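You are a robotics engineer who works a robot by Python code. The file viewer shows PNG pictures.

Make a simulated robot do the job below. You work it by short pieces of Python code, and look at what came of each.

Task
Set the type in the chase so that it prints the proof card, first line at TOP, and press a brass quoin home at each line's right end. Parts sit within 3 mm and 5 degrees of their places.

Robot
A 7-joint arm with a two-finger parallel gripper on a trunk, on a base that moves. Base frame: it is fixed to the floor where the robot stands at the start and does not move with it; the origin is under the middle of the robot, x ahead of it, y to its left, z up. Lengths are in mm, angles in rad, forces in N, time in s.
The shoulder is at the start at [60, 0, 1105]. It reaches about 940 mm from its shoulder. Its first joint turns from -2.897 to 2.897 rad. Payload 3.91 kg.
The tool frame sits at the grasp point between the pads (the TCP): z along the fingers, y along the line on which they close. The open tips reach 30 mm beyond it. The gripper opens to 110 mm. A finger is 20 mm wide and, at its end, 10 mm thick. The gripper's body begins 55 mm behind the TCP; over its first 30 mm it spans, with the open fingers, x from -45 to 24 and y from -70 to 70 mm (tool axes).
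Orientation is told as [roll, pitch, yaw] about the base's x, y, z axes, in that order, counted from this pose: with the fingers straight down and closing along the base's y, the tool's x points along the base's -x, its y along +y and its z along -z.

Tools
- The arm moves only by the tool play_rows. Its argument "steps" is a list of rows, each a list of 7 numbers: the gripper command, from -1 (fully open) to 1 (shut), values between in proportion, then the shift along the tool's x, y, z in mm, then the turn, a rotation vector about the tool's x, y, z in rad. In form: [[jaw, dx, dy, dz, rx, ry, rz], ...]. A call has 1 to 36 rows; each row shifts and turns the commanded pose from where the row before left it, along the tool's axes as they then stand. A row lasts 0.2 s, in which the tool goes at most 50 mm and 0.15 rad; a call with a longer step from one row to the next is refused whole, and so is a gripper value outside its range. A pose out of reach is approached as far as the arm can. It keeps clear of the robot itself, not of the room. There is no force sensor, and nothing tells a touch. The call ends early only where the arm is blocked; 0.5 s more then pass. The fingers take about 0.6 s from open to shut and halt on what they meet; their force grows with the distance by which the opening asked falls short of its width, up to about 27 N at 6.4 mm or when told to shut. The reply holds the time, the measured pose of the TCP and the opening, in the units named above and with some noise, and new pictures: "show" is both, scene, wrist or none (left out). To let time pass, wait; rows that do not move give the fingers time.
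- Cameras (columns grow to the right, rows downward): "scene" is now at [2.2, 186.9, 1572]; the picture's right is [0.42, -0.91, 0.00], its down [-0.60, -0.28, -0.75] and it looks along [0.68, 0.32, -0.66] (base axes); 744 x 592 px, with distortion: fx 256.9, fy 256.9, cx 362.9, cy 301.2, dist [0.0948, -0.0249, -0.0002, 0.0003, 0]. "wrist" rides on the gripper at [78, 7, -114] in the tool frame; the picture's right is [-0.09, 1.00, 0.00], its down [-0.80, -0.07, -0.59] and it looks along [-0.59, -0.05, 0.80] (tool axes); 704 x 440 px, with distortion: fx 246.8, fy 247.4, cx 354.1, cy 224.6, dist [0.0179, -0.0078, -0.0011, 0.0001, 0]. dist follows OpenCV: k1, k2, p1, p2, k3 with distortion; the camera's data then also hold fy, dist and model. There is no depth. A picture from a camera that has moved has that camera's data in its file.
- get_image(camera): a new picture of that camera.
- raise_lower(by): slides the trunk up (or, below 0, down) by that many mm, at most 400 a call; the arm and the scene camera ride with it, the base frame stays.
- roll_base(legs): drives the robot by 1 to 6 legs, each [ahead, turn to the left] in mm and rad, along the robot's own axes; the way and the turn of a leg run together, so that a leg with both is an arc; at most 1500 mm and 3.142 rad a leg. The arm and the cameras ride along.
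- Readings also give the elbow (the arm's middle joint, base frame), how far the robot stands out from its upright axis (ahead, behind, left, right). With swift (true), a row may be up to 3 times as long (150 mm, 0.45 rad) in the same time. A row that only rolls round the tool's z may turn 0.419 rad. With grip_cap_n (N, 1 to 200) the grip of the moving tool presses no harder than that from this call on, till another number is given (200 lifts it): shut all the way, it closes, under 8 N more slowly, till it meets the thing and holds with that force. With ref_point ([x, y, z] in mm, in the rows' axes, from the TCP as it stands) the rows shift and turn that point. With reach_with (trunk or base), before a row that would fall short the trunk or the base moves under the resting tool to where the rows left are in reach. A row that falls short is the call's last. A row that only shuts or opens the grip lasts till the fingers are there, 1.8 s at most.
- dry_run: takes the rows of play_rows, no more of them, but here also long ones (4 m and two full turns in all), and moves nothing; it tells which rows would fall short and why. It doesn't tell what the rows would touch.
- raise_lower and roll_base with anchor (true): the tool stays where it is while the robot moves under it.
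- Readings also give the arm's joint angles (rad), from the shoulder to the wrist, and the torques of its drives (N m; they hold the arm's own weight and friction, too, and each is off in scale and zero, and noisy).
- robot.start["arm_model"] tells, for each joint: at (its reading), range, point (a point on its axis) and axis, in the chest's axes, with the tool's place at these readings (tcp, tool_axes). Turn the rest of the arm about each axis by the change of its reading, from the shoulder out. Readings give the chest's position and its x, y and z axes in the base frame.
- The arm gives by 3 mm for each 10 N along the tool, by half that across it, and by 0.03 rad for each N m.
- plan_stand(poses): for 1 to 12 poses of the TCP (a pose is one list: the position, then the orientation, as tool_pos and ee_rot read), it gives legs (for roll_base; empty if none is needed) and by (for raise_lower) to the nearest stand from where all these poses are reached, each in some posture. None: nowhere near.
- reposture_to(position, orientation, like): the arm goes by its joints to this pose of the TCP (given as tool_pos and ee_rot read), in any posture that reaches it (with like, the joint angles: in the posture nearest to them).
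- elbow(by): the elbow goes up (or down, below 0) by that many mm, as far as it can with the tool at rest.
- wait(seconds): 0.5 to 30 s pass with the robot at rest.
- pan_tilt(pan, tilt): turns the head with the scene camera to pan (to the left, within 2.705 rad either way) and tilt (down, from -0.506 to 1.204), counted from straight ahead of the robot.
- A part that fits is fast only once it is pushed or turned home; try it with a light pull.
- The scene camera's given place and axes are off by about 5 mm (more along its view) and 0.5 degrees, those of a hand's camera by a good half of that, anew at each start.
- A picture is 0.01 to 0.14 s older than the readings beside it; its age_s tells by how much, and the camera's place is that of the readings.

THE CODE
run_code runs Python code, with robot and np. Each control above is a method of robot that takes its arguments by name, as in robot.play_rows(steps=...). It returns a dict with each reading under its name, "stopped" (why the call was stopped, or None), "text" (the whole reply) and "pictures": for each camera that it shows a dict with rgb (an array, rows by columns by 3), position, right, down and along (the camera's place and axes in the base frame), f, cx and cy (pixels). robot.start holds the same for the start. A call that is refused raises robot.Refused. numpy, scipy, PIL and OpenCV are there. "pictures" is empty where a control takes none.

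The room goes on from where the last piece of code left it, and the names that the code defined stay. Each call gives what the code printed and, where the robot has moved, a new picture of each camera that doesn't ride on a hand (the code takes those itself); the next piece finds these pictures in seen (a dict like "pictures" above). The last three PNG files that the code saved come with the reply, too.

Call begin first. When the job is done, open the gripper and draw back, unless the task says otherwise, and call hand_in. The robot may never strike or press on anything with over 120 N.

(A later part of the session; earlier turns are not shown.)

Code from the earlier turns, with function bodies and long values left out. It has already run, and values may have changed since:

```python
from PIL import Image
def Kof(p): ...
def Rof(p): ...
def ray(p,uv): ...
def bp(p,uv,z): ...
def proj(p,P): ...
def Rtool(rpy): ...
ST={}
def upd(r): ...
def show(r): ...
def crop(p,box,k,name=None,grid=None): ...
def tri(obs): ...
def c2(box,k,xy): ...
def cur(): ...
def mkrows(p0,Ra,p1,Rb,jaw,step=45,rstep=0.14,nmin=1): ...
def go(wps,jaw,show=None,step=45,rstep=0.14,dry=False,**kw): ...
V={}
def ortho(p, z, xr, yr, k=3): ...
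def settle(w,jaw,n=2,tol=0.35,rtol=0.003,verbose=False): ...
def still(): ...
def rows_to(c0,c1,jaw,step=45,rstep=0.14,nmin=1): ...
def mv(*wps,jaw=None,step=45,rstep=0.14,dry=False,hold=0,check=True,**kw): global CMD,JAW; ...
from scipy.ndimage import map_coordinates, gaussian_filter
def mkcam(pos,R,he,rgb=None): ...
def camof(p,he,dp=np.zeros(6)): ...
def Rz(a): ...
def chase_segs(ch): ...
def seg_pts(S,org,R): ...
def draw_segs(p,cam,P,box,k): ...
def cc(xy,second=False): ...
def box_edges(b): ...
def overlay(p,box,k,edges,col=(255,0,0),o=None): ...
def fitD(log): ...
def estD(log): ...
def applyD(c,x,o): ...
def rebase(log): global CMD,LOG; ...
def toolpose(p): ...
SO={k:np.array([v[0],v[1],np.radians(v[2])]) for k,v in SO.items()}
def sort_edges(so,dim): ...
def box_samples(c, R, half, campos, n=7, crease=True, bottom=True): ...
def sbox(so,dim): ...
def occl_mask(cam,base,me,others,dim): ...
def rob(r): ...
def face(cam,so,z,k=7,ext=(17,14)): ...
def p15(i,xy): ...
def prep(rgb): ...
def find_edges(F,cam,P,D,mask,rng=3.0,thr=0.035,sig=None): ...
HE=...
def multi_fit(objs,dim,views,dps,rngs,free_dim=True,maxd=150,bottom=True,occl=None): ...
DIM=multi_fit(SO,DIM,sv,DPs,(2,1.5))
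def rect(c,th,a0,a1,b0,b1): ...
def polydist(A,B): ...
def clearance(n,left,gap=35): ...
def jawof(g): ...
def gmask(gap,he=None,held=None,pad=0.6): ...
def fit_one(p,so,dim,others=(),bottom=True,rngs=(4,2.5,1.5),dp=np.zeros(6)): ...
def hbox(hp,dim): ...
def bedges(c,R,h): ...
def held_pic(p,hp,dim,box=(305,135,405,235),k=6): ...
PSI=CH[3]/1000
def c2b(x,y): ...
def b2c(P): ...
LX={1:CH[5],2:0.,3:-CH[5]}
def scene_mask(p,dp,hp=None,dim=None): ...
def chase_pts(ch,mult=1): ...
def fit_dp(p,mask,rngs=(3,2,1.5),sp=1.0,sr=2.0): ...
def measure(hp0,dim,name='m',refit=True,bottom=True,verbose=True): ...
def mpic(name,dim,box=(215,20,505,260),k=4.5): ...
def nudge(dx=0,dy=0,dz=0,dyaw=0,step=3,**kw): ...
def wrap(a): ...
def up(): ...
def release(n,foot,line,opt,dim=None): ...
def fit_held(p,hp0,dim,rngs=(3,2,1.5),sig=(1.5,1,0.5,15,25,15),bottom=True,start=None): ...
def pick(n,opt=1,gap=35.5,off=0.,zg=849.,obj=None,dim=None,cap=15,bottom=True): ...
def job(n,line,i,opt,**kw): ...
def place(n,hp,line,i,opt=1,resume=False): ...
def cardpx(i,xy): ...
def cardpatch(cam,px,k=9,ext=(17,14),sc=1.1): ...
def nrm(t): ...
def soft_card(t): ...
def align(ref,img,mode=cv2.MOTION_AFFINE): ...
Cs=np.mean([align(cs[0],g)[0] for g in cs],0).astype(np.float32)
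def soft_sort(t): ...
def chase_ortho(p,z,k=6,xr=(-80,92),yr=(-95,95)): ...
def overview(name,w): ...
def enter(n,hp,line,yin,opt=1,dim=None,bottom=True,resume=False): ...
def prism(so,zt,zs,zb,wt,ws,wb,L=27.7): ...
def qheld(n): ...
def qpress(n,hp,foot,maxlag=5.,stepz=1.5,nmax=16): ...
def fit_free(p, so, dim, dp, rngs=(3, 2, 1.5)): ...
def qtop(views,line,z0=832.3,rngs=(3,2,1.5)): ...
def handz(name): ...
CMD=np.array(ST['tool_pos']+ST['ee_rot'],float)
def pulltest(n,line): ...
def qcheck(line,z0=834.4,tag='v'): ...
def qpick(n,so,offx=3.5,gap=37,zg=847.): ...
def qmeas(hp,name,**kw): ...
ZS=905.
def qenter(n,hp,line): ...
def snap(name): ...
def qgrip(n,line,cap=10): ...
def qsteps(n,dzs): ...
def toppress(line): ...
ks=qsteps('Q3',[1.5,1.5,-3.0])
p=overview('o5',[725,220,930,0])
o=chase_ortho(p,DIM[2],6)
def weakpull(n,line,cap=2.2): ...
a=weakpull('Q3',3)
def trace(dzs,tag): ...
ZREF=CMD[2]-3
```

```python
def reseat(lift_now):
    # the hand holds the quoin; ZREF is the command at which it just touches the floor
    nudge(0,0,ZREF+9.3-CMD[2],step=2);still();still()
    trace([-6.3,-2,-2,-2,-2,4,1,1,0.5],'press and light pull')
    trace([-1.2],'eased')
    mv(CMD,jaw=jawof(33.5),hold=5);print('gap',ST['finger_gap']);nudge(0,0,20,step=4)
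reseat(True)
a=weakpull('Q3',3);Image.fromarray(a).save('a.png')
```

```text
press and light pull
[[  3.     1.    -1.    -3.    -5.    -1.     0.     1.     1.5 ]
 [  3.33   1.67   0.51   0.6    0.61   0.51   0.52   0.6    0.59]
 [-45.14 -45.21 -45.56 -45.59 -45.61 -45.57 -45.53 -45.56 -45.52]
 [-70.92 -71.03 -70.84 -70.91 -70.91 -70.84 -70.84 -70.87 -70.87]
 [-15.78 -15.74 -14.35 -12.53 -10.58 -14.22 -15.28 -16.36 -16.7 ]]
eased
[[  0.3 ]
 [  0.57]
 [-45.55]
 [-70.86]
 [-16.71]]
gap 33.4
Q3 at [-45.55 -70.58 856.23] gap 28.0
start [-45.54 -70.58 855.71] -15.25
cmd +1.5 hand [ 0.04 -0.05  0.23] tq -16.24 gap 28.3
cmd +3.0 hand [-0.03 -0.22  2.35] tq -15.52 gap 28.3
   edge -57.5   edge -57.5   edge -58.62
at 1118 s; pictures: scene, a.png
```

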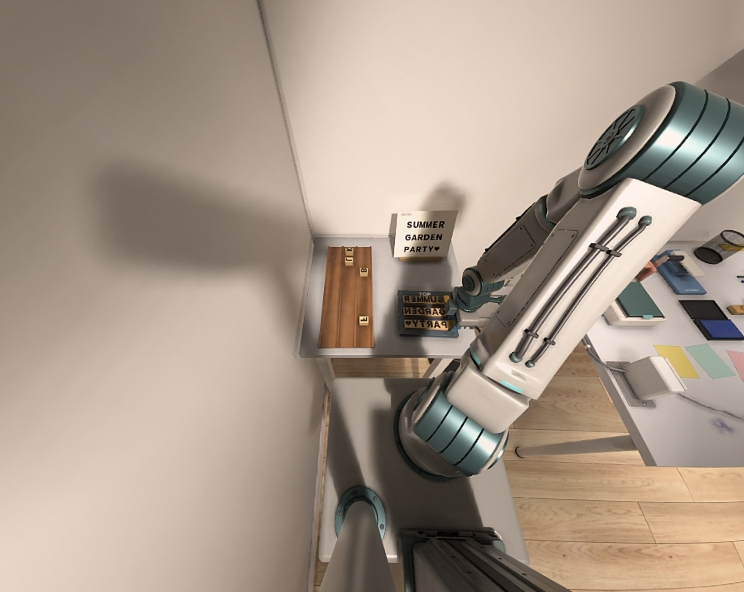

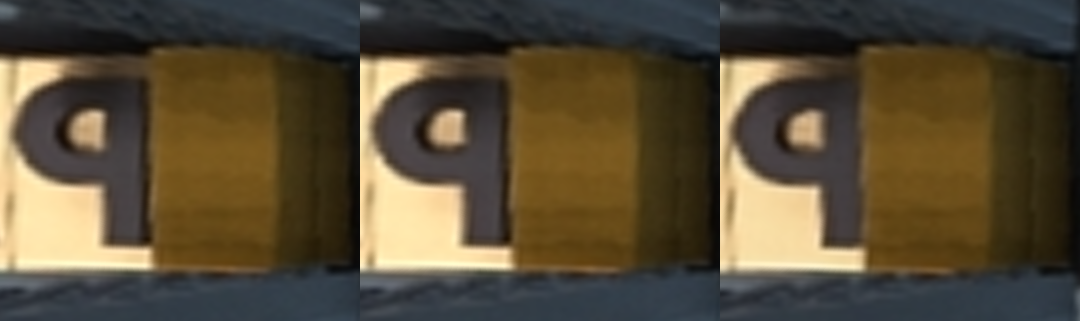

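```python
nudge(0,0,-3.2,step=1.5);mv(CMD,jaw=jawof(33.5),hold=5);nudge(0,0,20,step=4);up()
def align_grip(line,yc,zc,cap=15):
    Y=PSI+np.pi/2;xy=c2b(LX[line],yc);up()
    mv([xy[0],xy[1],ZS,Y],jaw=jawof(34.5));mv([xy[0],xy[1],873,Y],step=12)
    h=handz('pl');nudge((LX[line]+0.45-h[0])*0.6,(yc-h[1])*0.6,-3);nudge(0,0,zc-h[2]+3,step=5)
    for i in range(4):
        h=handz('pl');ex=LX[line]+0.45-h[0]
        if abs(ex)<0.3:break
        nudge(ex*0.45,0,3);nudge(0,0,-3,step=1.5)
    mv(CMD,jaw=1,grip_cap_n=cap,hold=5);h=handz('pl');print('gripped at',h,'gap',ST['finger_gap'],'tq',ST['joint torques'][1])
    return h
def trace(dzs,tag):
    out=[]
    for dz in dzs:
        nudge(0,0,dz,step=2);h=handz('x');out.append((CMD[2]-ZREF,h[2]-HREF,h[0],h[1],ST['joint torques'][1]))
    print(tag);print(np.array(out).T);return np.array(out)
h=align_grip(2,66.5,852.5,20);ZREF=CMD[2];HREF=h[2]
trace([1,1,1,3,3.3],'lift');ims=[crop(V['x'],(295,100,415,260),4)]
trace([-6.3,-2,-2,-2,-2,4,1,1,1,1],'press and pull');ims.append(crop(V['x'],(295,100,415,260),4))
Image.fromarray(np.hstack(ims)).save('a.png')
```

```text
gripped at [  0.35  66.06 852.72] gap 26.9 tq -16.15
lift
[[  1.     2.     3.     6.     9.3 ]
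 [  0.88   1.8    2.69   5.87   8.71]
 [  0.36   0.33   0.41   0.65   0.81]
 [ 66.03  66.02  66.01  66.09  66.01]
 [-16.04 -16.02 -16.14 -15.77 -15.6 ]]
press and pull
[[  3.     1.    -1.    -3.    -5.    -1.     0.     1.     2.     3.  ]
 [  2.15   0.65  -0.15  -0.21  -0.85  -0.75  -0.66   0.26   1.19   2.13]
 [  0.84   0.78   0.76   0.53   0.54   0.75   0.86   0.86   0.83   0.89]
 [ 66.    66.09  66.09  66.07  66.18  66.15  66.11  66.1   66.09  66.09]
 [-16.23 -16.1  -14.98 -12.88 -11.65 -14.93 -15.9  -16.21 -16.24 -16.24]]
at 1147 s; pictures: scene, a.png
```

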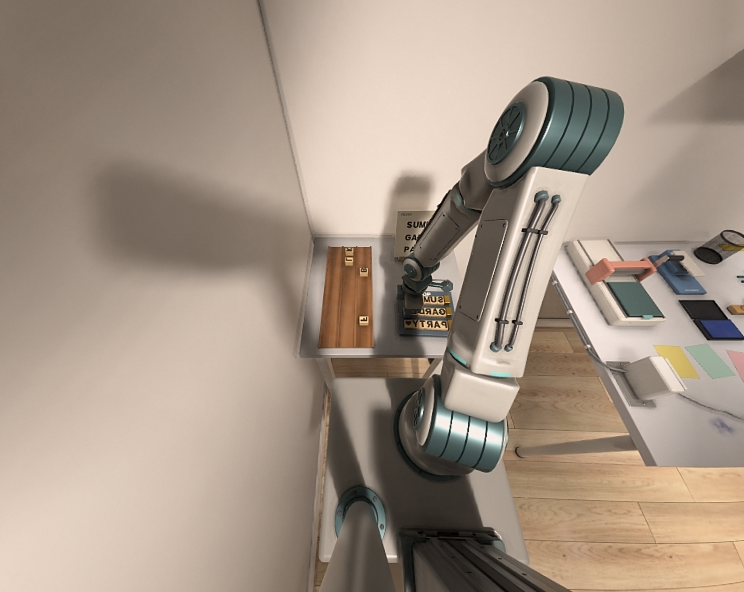

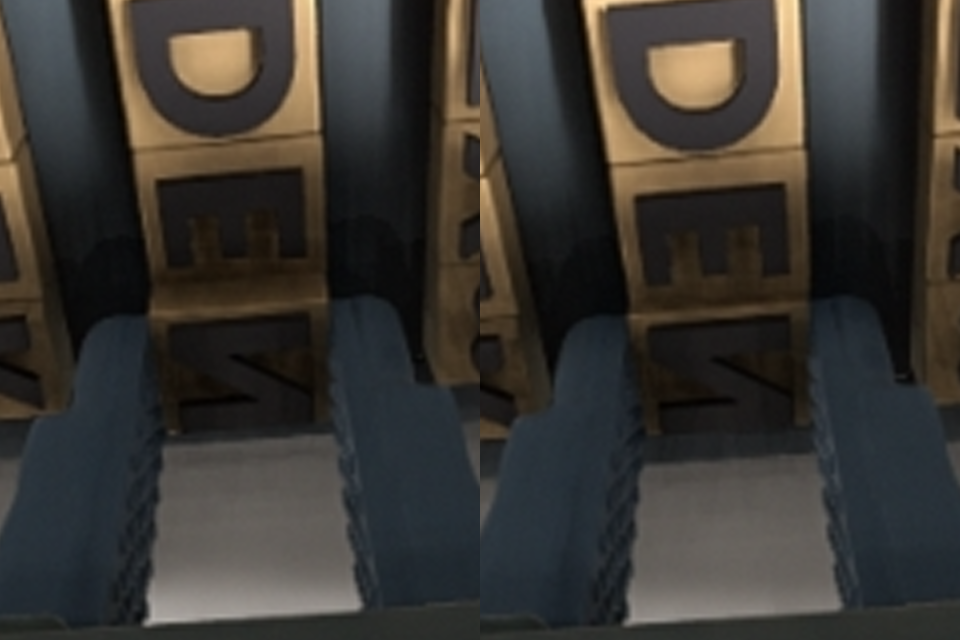

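```python
trace([-3.6],'N down');mv(CMD,jaw=jawof(33.5),hold=5);nudge(0,0,20,step=4);up()
def seat(line):
    global ZREF,HREF
    h=align_grip(line,-70.5,855.3,200);ZREF=CMD[2];HREF=h[2]
    t=trace([5,4.6],'lift');assert t[-1,1]>8.5
    t=trace([-6.6,-2,-2,-2,-2],'press');free=t[0,4];zs=t[2,1]
    # command at which the load is nil, from the pressing slope
    sl=(t[4,4]-t[2,4])/(t[4,0]-t[2,0]);z0=t[2,0]+(free-t[2,4])/sl
    t2=trace([z0-1.0-t[4,0],1.0,1.0],'light pull')
    ok=(t2[-1,1]-t2[0,1]<0.35) and (t2[-1,4]<free-0.55)
    print('LINE',line,'fast' if ok else 'NOT SHOWN FAST','pull N',round((free-t2[-1,4])/((CMD[0]-350)/1000*1.05),1))
    trace([-4,2.3],'press again and ease')
    mv(CMD,jaw=jawof(33.5),hold=5);print('gap',ST['finger_gap']);nudge(0,0,22,step=4);up()
    return ok
print([seat(l) for l in (1,2,3)])
```

```text
N down
[[ -0.6 ]
 [ -0.65]
 [  0.41]
 [ 66.17]
 [-15.53]]
gripped at [ 46.33 -70.88 855.1 ] gap 27.1 tq -17.73
lift
[[  5.     9.6 ]
 [  4.55   9.6 ]
 [ 46.83  46.83]
 [-70.93 -70.76]
 [-17.88 -18.08]]
press
[[  3.     1.    -1.    -3.    -5.  ]
 [  3.28   1.32  -0.01  -0.21   0.02]
 [ 46.46  46.46  46.38  46.27  46.4 ]
 [-70.74 -70.79 -70.89 -70.83 -70.93]
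 [-18.5  -18.6  -17.26 -14.82 -13.81]]
light pull
[[ -0.56   0.44   1.44]
 [  0.     0.08   0.08]
 [ 46.38  46.41  46.44]
 [-70.9  -70.94 -70.93]
 [-17.65 -19.24 -20.57]]
LINE 1 fast pull N 5.0
press again and ease
[[ -2.56  -0.26]
 [ -0.09   0.  ]
 [ 46.35  46.37]
 [-70.88 -70.91]
 [-16.64 -17.86]]
gap 33.4
gripped at [  0.32 -70.63 855.76] gap 27.3 tq -16.44
lift
[[  5.     9.6 ]
 [  4.71   9.12]
 [  0.64   0.73]
 [-70.56 -70.84]
 [-16.61 -16.46]]
press
[[  3.     1.    -1.    -3.    -5.  ]
 [  2.71   0.87   0.     0.06   0.03]
 [  0.77   0.71   0.38   0.42   0.34]
 [-70.49 -70.63 -70.6  -70.63 -70.61]
 [-16.92 -17.04 -16.25 -13.71 -11.8 ]]
light pull
[[ -1.4   -0.4    0.6 ]
 [  0.01   0.01   0.04]
 [  0.38   0.38   0.38]
 [-70.61 -70.6  -70.61]
 [-15.47 -16.5  -17.29]]
LINE 2 NOT SHOWN FAST pull N 1.0
press again and ease
[[ -3.4   -1.1 ]
 [  0.07   0.03]
 [  0.43   0.39]
 [-70.63 -70.61]
 [-14.07 -15.64]]
gap 33.2
gripped at [-45.49 -70.42 855.5 ] gap 27.3 tq -15.24
lift
[[  5.     9.6 ]
 [  4.9    9.63]
 [-45.44 -45.98]
 [-70.53 -70.3 ]
 [-15.56 -15.07]]
press
[[  3.     1.    -1.    -3.    -5.  ]
 [  3.18   1.58  -0.16   0.09   0.09]
 [-45.11 -45.15 -45.83 -45.49 -45.49]
 [-70.5  -70.32 -70.42 -70.46 -70.46]
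 [-15.41 -15.66 -15.55 -13.16 -11.55]]
light pull
[[ -2.14  -1.14  -0.14]
 [ -0.06  -0.02   0.04]
 [-45.47 -45.49 -45.49]
 [-70.39 -70.4  -70.43]
 [-13.23 -14.28 -15.27]]
LINE 3 NOT SHOWN FAST pull N -0.4
press again and ease
[[ -4.14  -1.84]
 [  0.08  -0.06]
 [-45.49 -45.48]
 [-70.46 -70.39]
 [-11.44 -13.24]]
gap 33.3
[np.True_, np.False_, np.False_]
at 1229 s; pictures: scene
```

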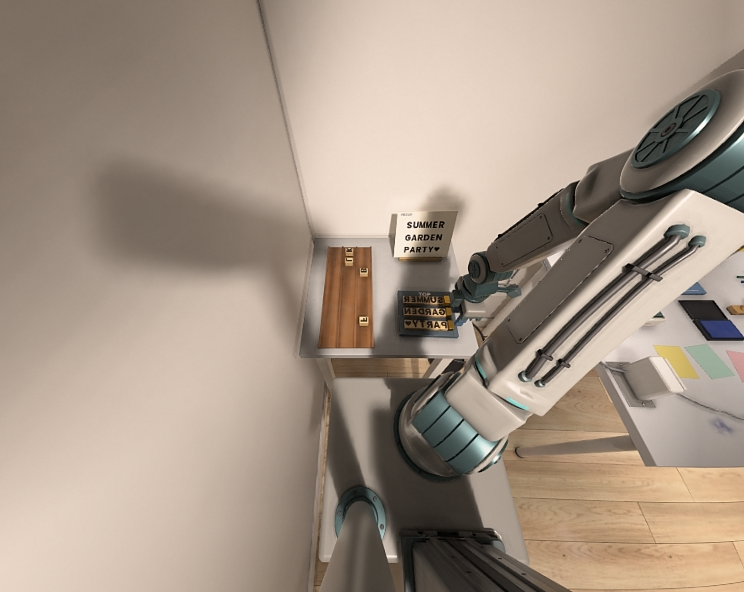

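```python
def pull_check(free):
    arm=(CMD[0]-350)/1000*1.05;h0=handz('x')[2]
    for i in range(9):
        nudge(0,0,0.7,step=1);h=handz('x');F=(free-ST['joint torques'][1])/arm
        print('  cmd %+.1f hand %+.2f pull %.1f N'%(CMD[2]-ZREF,h[2]-h0,F))
        if h[2]-h0>0.6:return False
        if F>2.8:return True
    return False
def ensure(line,free):
    global ZREF,HREF
    h=align_grip(line,-70.5,855.3,200);ZREF=CMD[2];HREF=h[2]
    ok=pull_check(free)
    if not ok:
        print('reseat');trace([ZREF+9.6-CMD[2]],'lift');trace([-6.6,-2,-2,-2,-2,4],'press');ok=pull_check(free)
    print('LINE',line,'fast' if ok else 'NOT FAST')
    trace([ZREF-3-CMD[2],2.6],'press again and ease')
    mv(CMD,jaw=jawof(33.5),hold=5);print('gap',ST['finger_gap']);nudge(0,0,22,step=4);up()
    return ok
print(ensure(2,-16.95),ensure(3,-15.65))
```

```text
gripped at [  0.72 -70.57 855.18] gap 27.2 tq -16.69
  cmd +0.7 hand +0.01 pull -0.2 N
  cmd +1.4 hand +0.68 pull 0.5 N
reseat
lift
[[  9.6 ]
 [  9.18]
 [  1.02]
 [-70.65]
 [-16.59]]
press
[[  3.     1.    -1.    -3.    -5.    -1.  ]
 [  2.75   0.84   0.21   0.15   0.2    0.19]
 [  0.83   0.76   0.35   0.27   0.3    0.28]
 [-70.39 -70.51 -70.57 -70.55 -70.55 -70.56]
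 [-17.05 -17.03 -15.35 -13.82 -11.87 -14.61]]
  cmd -0.3 hand +0.01 pull -3.7 N
  cmd +0.4 hand +0.05 pull -1.1 N
  cmd +1.1 hand +0.04 pull 2.0 N
  cmd +1.8 hand +0.03 pull 2.7 N
  cmd +2.5 hand +0.03 pull 5.8 N
LINE 2 fast
press again and ease
[[ -3.    -0.4 ]
 [  0.16   0.2 ]
 [  0.29   0.29]
 [-70.55 -70.56]
 [-14.37 -15.74]]
gap 33.3
gripped at [-45.57 -70.57 854.72] gap 27.2 tq -15.28
  cmd +0.7 hand +1.62 pull -0.6 N
reseat
lift
[[  9.6 ]
 [  9.96]
 [-45.51]
 [-70.75]
 [-15.29]]
press
[[  3.     1.    -1.    -3.    -5.    -1.  ]
 [  3.53   1.64   0.05   0.17   0.18   0.04]
 [-45.47 -45.4  -45.53 -45.53 -45.54 -45.54]
 [-70.75 -70.69 -70.6  -70.62 -70.62 -70.56]
 [-15.71 -15.78 -15.24 -13.48 -11.59 -15.28]]
  cmd -0.3 hand +0.05 pull -0.7 N
  cmd +0.4 hand +0.07 pull 2.2 N
  cmd +1.1 hand +1.75 pull -1.1 N
LINE 3 NOT FAST
press again and ease
[[ -3.    -0.4 ]
 [ -0.17  -0.21]
 [-45.22 -45.22]
 [-70.76 -70.74]
 [-13.63 -15.22]]
gap 33.4
True False
at 1285 s; pictures: scene
```

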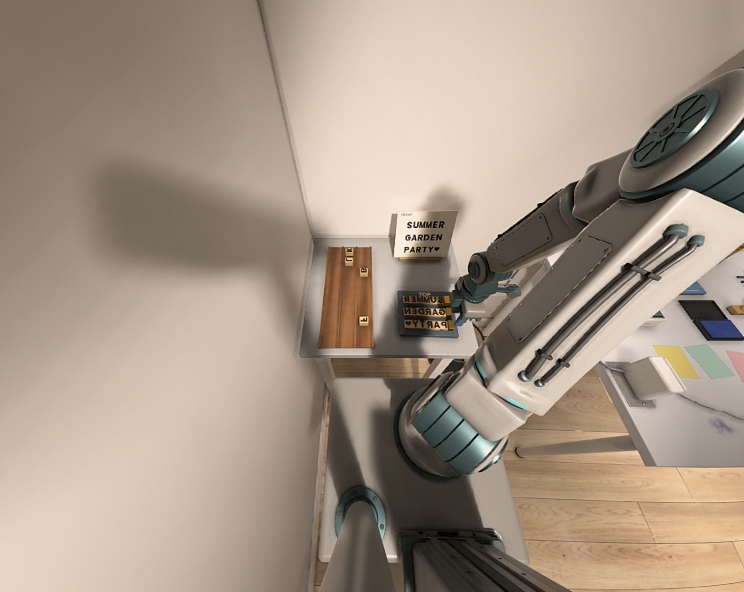

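```python
def qedge(k,line):
    im=chase_ortho(V[k],834.4,8,(LX[line]-20,LX[line]+20),(-85,-40)).astype(float)
    return im
def rise(k0,k1,line):
    # sideways shift of the quoin's top in the rectified pictures; 1 mm of rise gives about 0.55 mm
    a=qedge(k0,line)[70:250,135:300].mean(0);b=qedge(k1,line)[70:250,135:300].mean(0)
    f=lambda q:np.diff(gaussian_filter(q[:,0]/(q[:,2]+15),2))
    ea,eb=[105+np.argmin(f(q)[105:160]) for q in (a,b)]
    return (ea-eb)/8/0.55
def soft_test(line,cap=1.0,dz=(1.5,1.5)):
    global ZREF,HREF
    Y=PSI+np.pi/2;yc=-70.5;xy=c2b(LX[line],yc);up()
    mv([xy[0],xy[1],ZS,Y],jaw=jawof(33.5));mv([xy[0],xy[1],873,Y],step=12)
    h=handz('pl');nudge((LX[line]+0.42-h[0])*0.6,(yc-h[1])*0.6,-3);nudge(0,0,855.3-h[2]+3,step=5)
    for i in range(6):
        h=handz('pl');ex=LX[line]+0.42-h[0]
        if abs(ex)<0.2+0.03*i:break
        nudge(ex*0.4,0,3);nudge(0,0,-3,step=1.5)
    mv(CMD,jaw=1,grip_cap_n=cap,hold=10);still();h1=handz('st0');ZREF=CMD[2];HREF=h1[2]
    print('line',line,'before',h,'after',h1,'gap',ST['finger_gap'],'tq',ST['joint torques'][1]);ks=['st0']
    for i,d in enumerate(dz):
        nudge(0,0,d,step=0.75);k='st%d'%(i+1);h=handz(k);ks.append(k)
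        print('  cmd %+.1f hand %+.2f quoin %+.2f tq %.2f gap %.1f'%(CMD[2]-ZREF,h[2]-HREF,rise('st0',k,line),ST['joint torques'][1],ST['finger_gap']))
    return np.hstack([qedge(k,line) for k in ks]).astype(np.uint8)
a=soft_test(3);Image.fromarray(a).save('a.png')
```

```text
line 3 before [-45.74 -70.44 855.34] after [-45.48 -70.33 855.38] gap 28.1 tq -15.25
  cmd +1.5 hand +0.28 quoin +0.23 tq -16.27 gap 27.7
  cmd +3.0 hand +1.68 quoin +0.23 tq -16.38 gap 27.8
at 1297 s; pictures: scene, a.png
```

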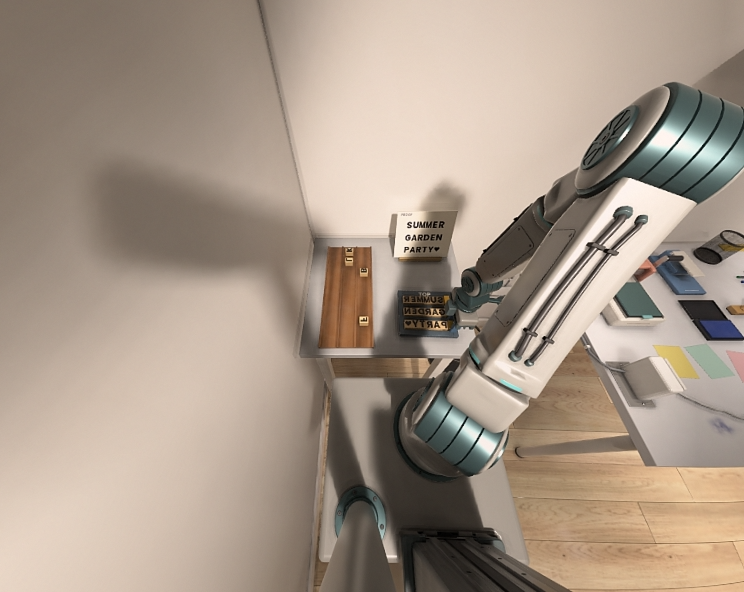

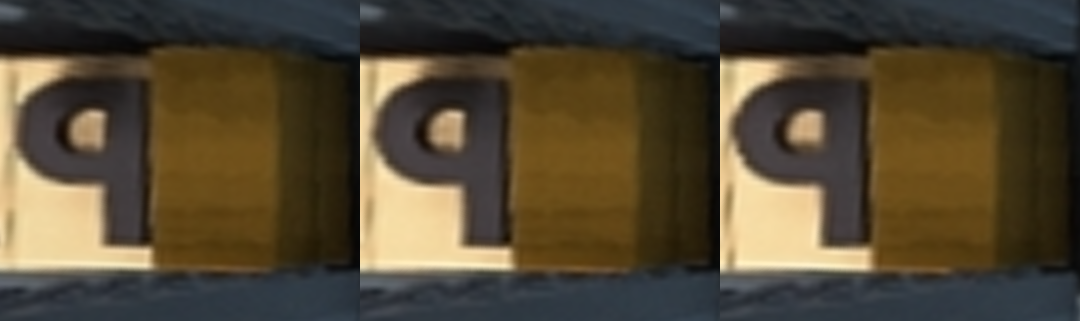

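```python
def letgo():
    mv(CMD,jaw=jawof(33.5),hold=7);still();assert ST['finger_gap']>32,ST['finger_gap'];nudge(0,0,22,step=4);up()
letgo()
ims=[]
for l in (1,2,3):
    ims.append(soft_test(l));letgo()
Image.fromarray(np.vstack(ims)).save('a.png')
```

```text
line 1 before [ 46.39 -70.77 855.1 ] after [ 46.44 -70.75 855.03] gap 27.8 tq -17.86
  cmd +1.5 hand +1.37 quoin +0.91 tq -18.28 gap 27.8
  cmd +3.0 hand +3.25 quoin +2.50 tq -18.17 gap 27.8
line 2 before [  0.39 -70.35 855.62] after [  0.41 -70.34 855.59] gap 27.9 tq -16.58
  cmd +1.5 hand +0.13 quoin +0.00 tq -17.67 gap 27.9
  cmd +3.0 hand +2.40 quoin +3.86 tq -16.76 gap 27.9
line 3 before [-45.4  -71.16 854.99] after [-45.44 -71.18 854.99] gap 28.0 tq -15.35
  cmd +1.5 hand +0.27 quoin +0.00 tq -16.26 gap 28.2
  cmd +3.0 hand +2.51 quoin +1.82 tq -15.47 gap 28.2
at 1354 s; pictures: scene, a.png
```

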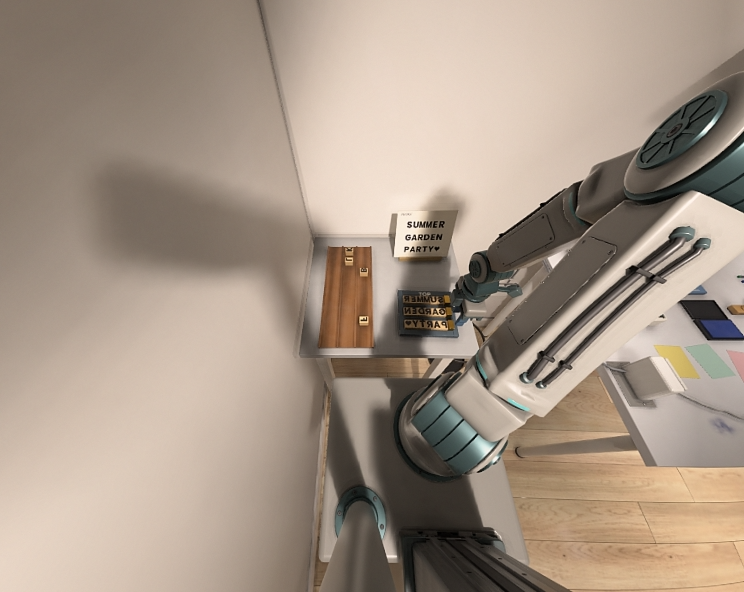

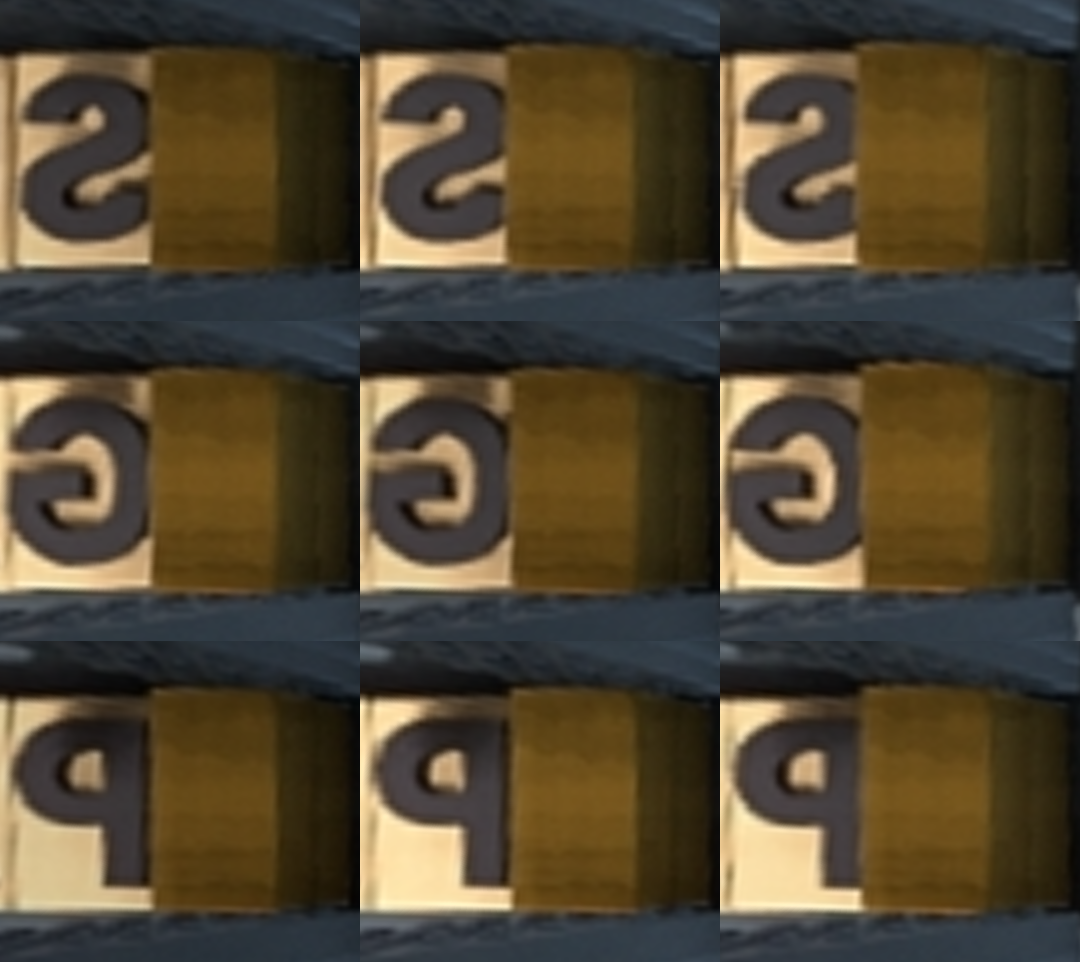

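```python
def final_seat(line):
    global ZREF,HREF
    h=align_grip(line,-70.5,855.3,200);ZREF=CMD[2];HREF=h[2];cx=LX[line]+0.43
    t=trace([5,4.7],'lift');assert t[-1,1]>8.7
    t=trace([-6.7],'lower')
    if abs(t[0,2]-cx)<0.25: nudge(0.25,0,0)
    t=trace([-1.5,-2,-2,-2.5],'press')
    print('LINE',line,'off the middle before %.2f, pressed %.2f'%(t[0,2]-cx,t[-1,2]-cx))
    t=trace([4.3],'eased')
    mv(CMD,jaw=jawof(33.5),hold=6);still();assert ST['finger_gap']>32;nudge(0,0,22,step=4);up()
for l in (1,2,3): final_seat(l)
```

```text
gripped at [ 46.59 -70.53 856.  ] gap 27.2 tq -17.8
lift
[[  5.     9.7 ]
 [  5.08   9.57]
 [ 46.69  46.78]
 [-70.55 -70.78]
 [-17.91 -17.9 ]]
lower
[[  3.  ]
 [  2.88]
 [ 46.9 ]
 [-70.34]
 [-18.48]]
press
[[  1.5   -0.5   -2.5   -5.  ]
 [  1.5    0.17   0.06   0.16]
 [ 46.93  46.45  46.41  46.48]
 [-70.42 -70.31 -70.26 -70.3 ]
 [-18.55 -18.02 -15.01 -13.14]]
LINE 1 off the middle before 0.51, pressed 0.06
eased
[[ -0.7 ]
 [  0.19]
 [ 46.47]
 [-70.3 ]
 [-16.91]]
gripped at [  0.44 -70.99 855.61] gap 27.3 tq -16.27
lift
[[  5.     9.7 ]
 [  4.98  10.07]
 [  0.55  -0.13]
 [-70.82 -71.12]
 [-16.6  -16.51]]
lower
[[  3.  ]
 [  3.08]
 [  0.21]
 [-70.95]
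 [-17.16]]
press
[[  1.5   -0.5   -2.5   -5.  ]
 [  1.75  -0.08   0.02   0.04]
 [  0.25   0.41   0.52   0.53]
 [-71.05 -71.08 -70.99 -70.99]
 [-17.06 -17.05 -14.83 -12.85]]
LINE 2 off the middle before -0.18, pressed 0.10
eased
[[ -0.7 ]
 [ -0.05]
 [  0.45]
 [-70.96]
 [-16.39]]
gripped at [-45.61 -70.67 854.8 ] gap 27.4 tq -15.24
lift
[[  5.     9.7 ]
 [  4.62   9.5 ]
 [-45.48 -45.39]
 [-70.83 -70.97]
 [-15.8  -15.03]]
lower
[[  3.  ]
 [  2.62]
 [-45.14]
 [-70.8 ]
 [-15.65]]
press
[[  1.5   -0.5   -2.5   -5.  ]
 [  1.4    0.03   0.17   0.19]
 [-45.2  -45.44 -45.44 -45.44]
 [-70.88 -70.64 -70.68 -70.69]
 [-15.93 -15.43 -12.39 -10.4 ]]
LINE 3 off the middle before 0.36, pressed 0.12
eased
[[ -0.7 ]
 [  0.02]
 [-45.45]
 [-70.62]
 [-14.24]]
at 1423 s; pictures: scene
```

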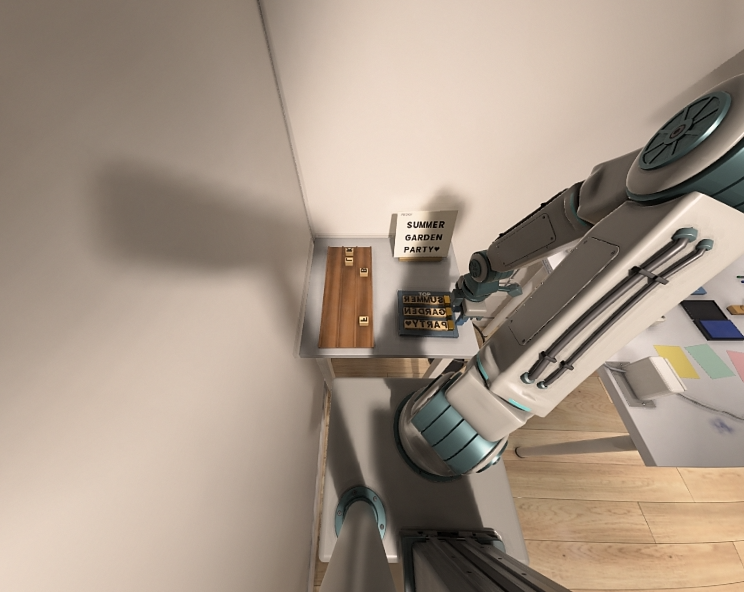

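```python
mv(CMD,jaw=-1,hold=3)
for l in (1,2,3): qcheck(l,tag='zz%d'%l)
up();mv([720,200,930,0])
p=overview('o6',[725,220,930,0]);o=chase_ortho(p,DIM[2],6)
p2=overview('o7',[705,235,915,PSI+np.pi/2]);o2=chase_ortho(p2,DIM[2],6)
Image.fromarray(np.hstack([o,o2])).resize((1520,688)).save('a.png')
# S head/foot check from above
pS=overview('o8',[800,178,885,0]);cam=camof(pS,HE,pS['dp'])
so=np.r_[c2b(LX[1]+0.3,-47),PSI];t=face(cam,so,DIM[2]+1.6,9);g=gaussian_filter(soft_sort(t),3.5)
print('S as set',align(Cs,g)[1],'turned',align(Cs,g[::-1,::-1].copy())[1])
Image.fromarray(np.hstack([t,np.repeat((Cs*255).clip(0,255).astype(np.uint8)[...,None],3,2)])).resize((1008,612)).save('b.png')
```

```text
zz11 [ 0.01 -0.6   0.76 -0.03  0.54 -1.03] 97 0.1158785749015866
zz12 [ 0.03  0.09  0.89  0.53  1.07 -0.5 ] 105 0.07090640599815146
zz13 [-0.03 -0.26  0.87 -0.11 -0.19 -0.08] 105 0.06294004408140799
quoin top 1 [ 45.94 -66.47   0.01 833.96]
zz21 [-0.31 -0.56  1.23  0.2   0.2   0.01] 82 0.13095640702096978
zz22 [ 0.29 -0.19  0.26  2.31  1.29 -0.34] 145 0.10439258533204165
zz23 [ 0.26  0.2   0.08  0.13 -0.58 -1.01] 102 0.0875766209195197
quoin top 2 [ -0.03 -66.52   0.01 834.37]
zz31 [ 0.67 -0.37  0.38 -0.19 -0.44 -0.92] 121 0.19291054056279
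zz32 [-0.09 -0.31  0.21  0.17  0.05 -1.75] 97 0.07894676548770542
zz33 [-0.05 -0.77  0.48  0.8  -0.1  -1.12] 100 0.11385064442160894
quoin top 3 [-45.98 -66.47   0.01 834.21]
o6 [ 0.14  0.04  0.39 -0.24  0.4   1.04] 140 0.1918143690802186
o7 [-0.48  0.25  0.97  0.66  0.71  0.03] 115 0.13538383542344984
o8 [-0.16  0.46  0.53  0.46  0.61 -0.56] 97 0.14240172437780646
S as set 0.9535060429875215 turned 0.949459619434838
at 1476 s; pictures: scene, a.png, b.png
```

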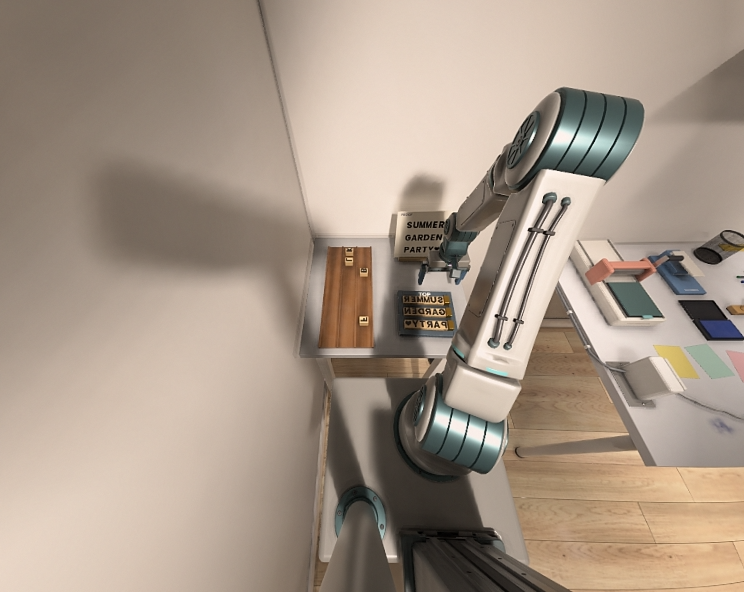

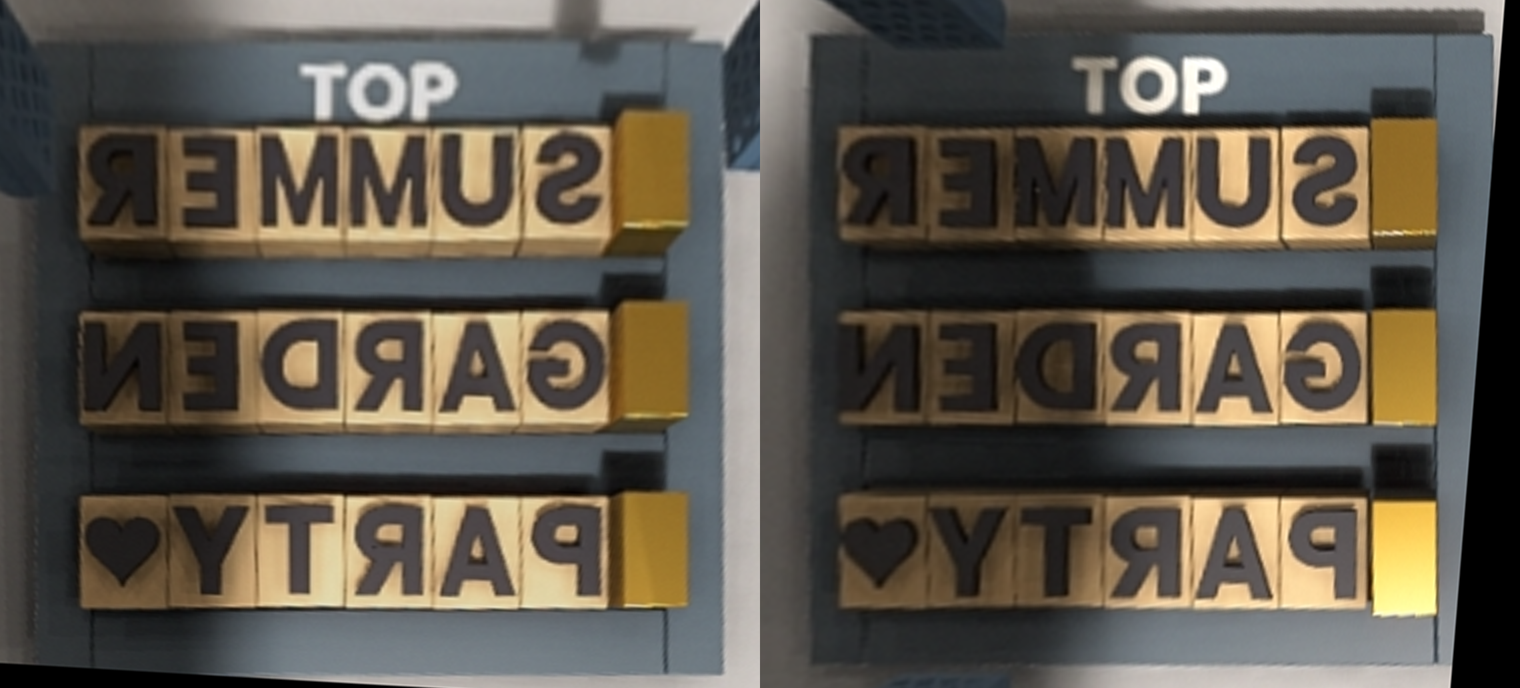

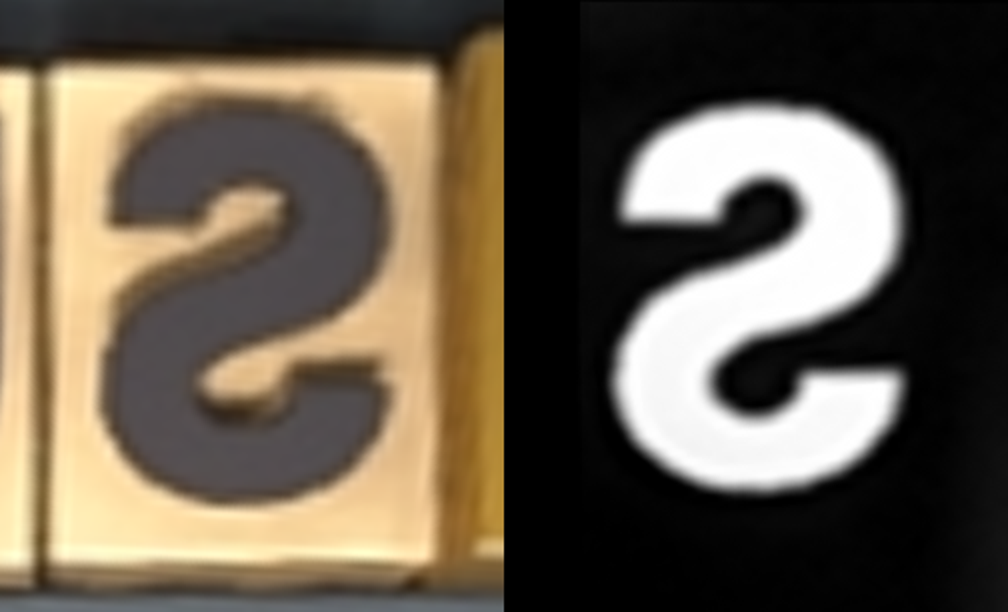

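```python
mv([780,170,1000,0],[680,90,1110,0],jaw=-1);still();print(ST)
p=robot.get_image(camera='scene')['pictures']['scene'];crop(p,(290,195,490,365),6,'a.png');
```

```text
{'tool_pos': [682.8, 88.2, 1110.5], 'ee_rot': [0.002, -0.001, 0.015], 'finger_gap': 109.9, 'joint angles': [0.658, 0.091, 0.138, 2.073, -0.012, 0.981, -0.525], 'elbow': [412.0, 239.5, 1482.9], 't': 1478.4, 'robot x, y, heading': [288.8, 281.8, 0.0], 'chest position': [290.7, 280.1, 1104.9], 'joint torques': [-1.41, -10.67, -0.07, -6.44, 0.02, -0.01, 0.09]}
at 1478 s; pictures: scene, a.png
```

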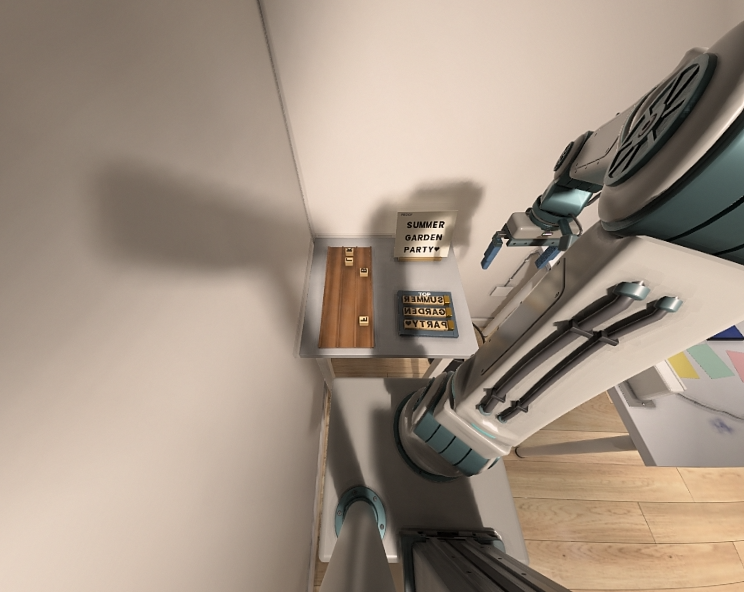

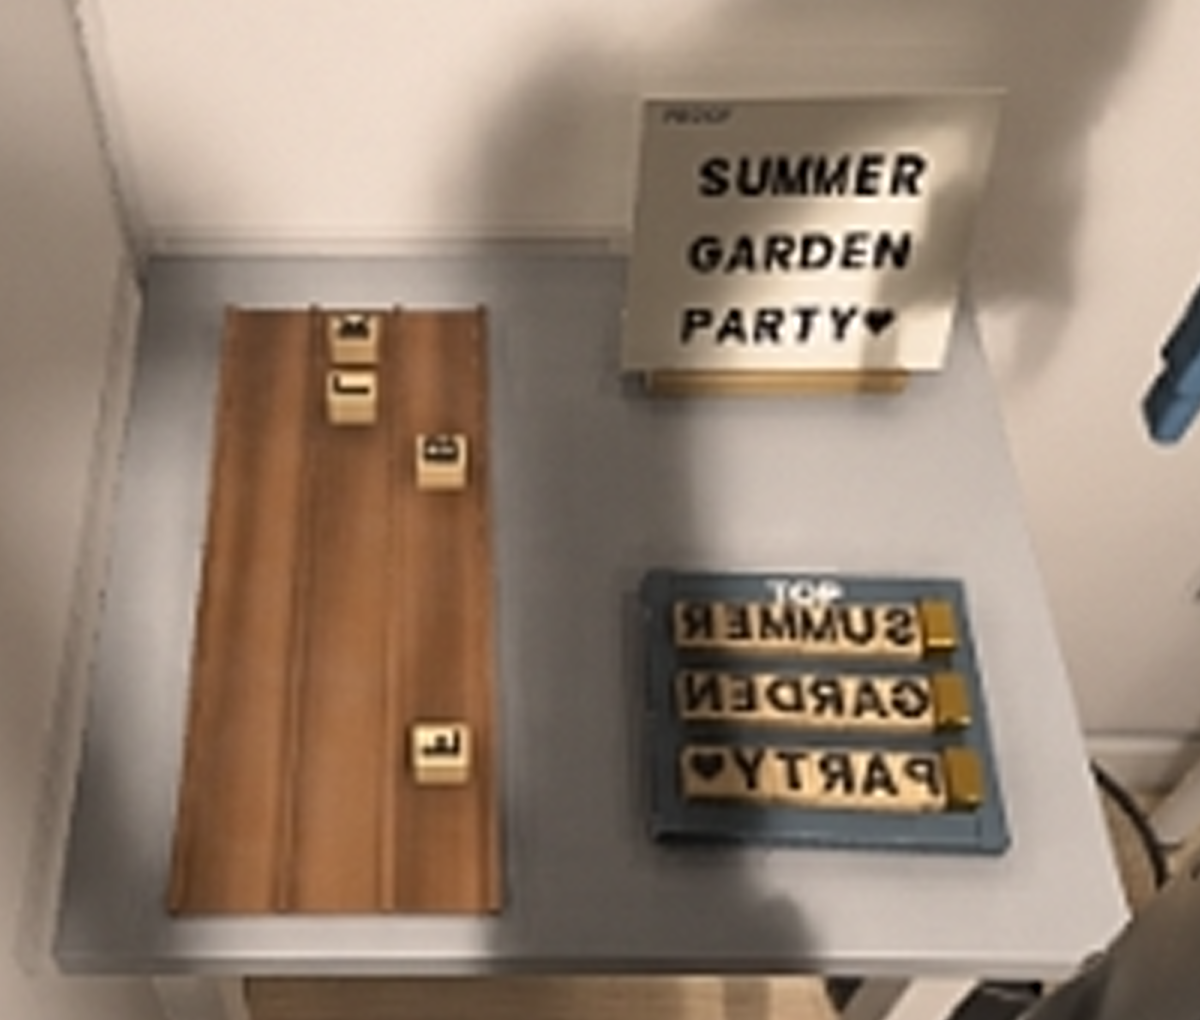

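Request:
hand_in()

```text
Handed in.
```

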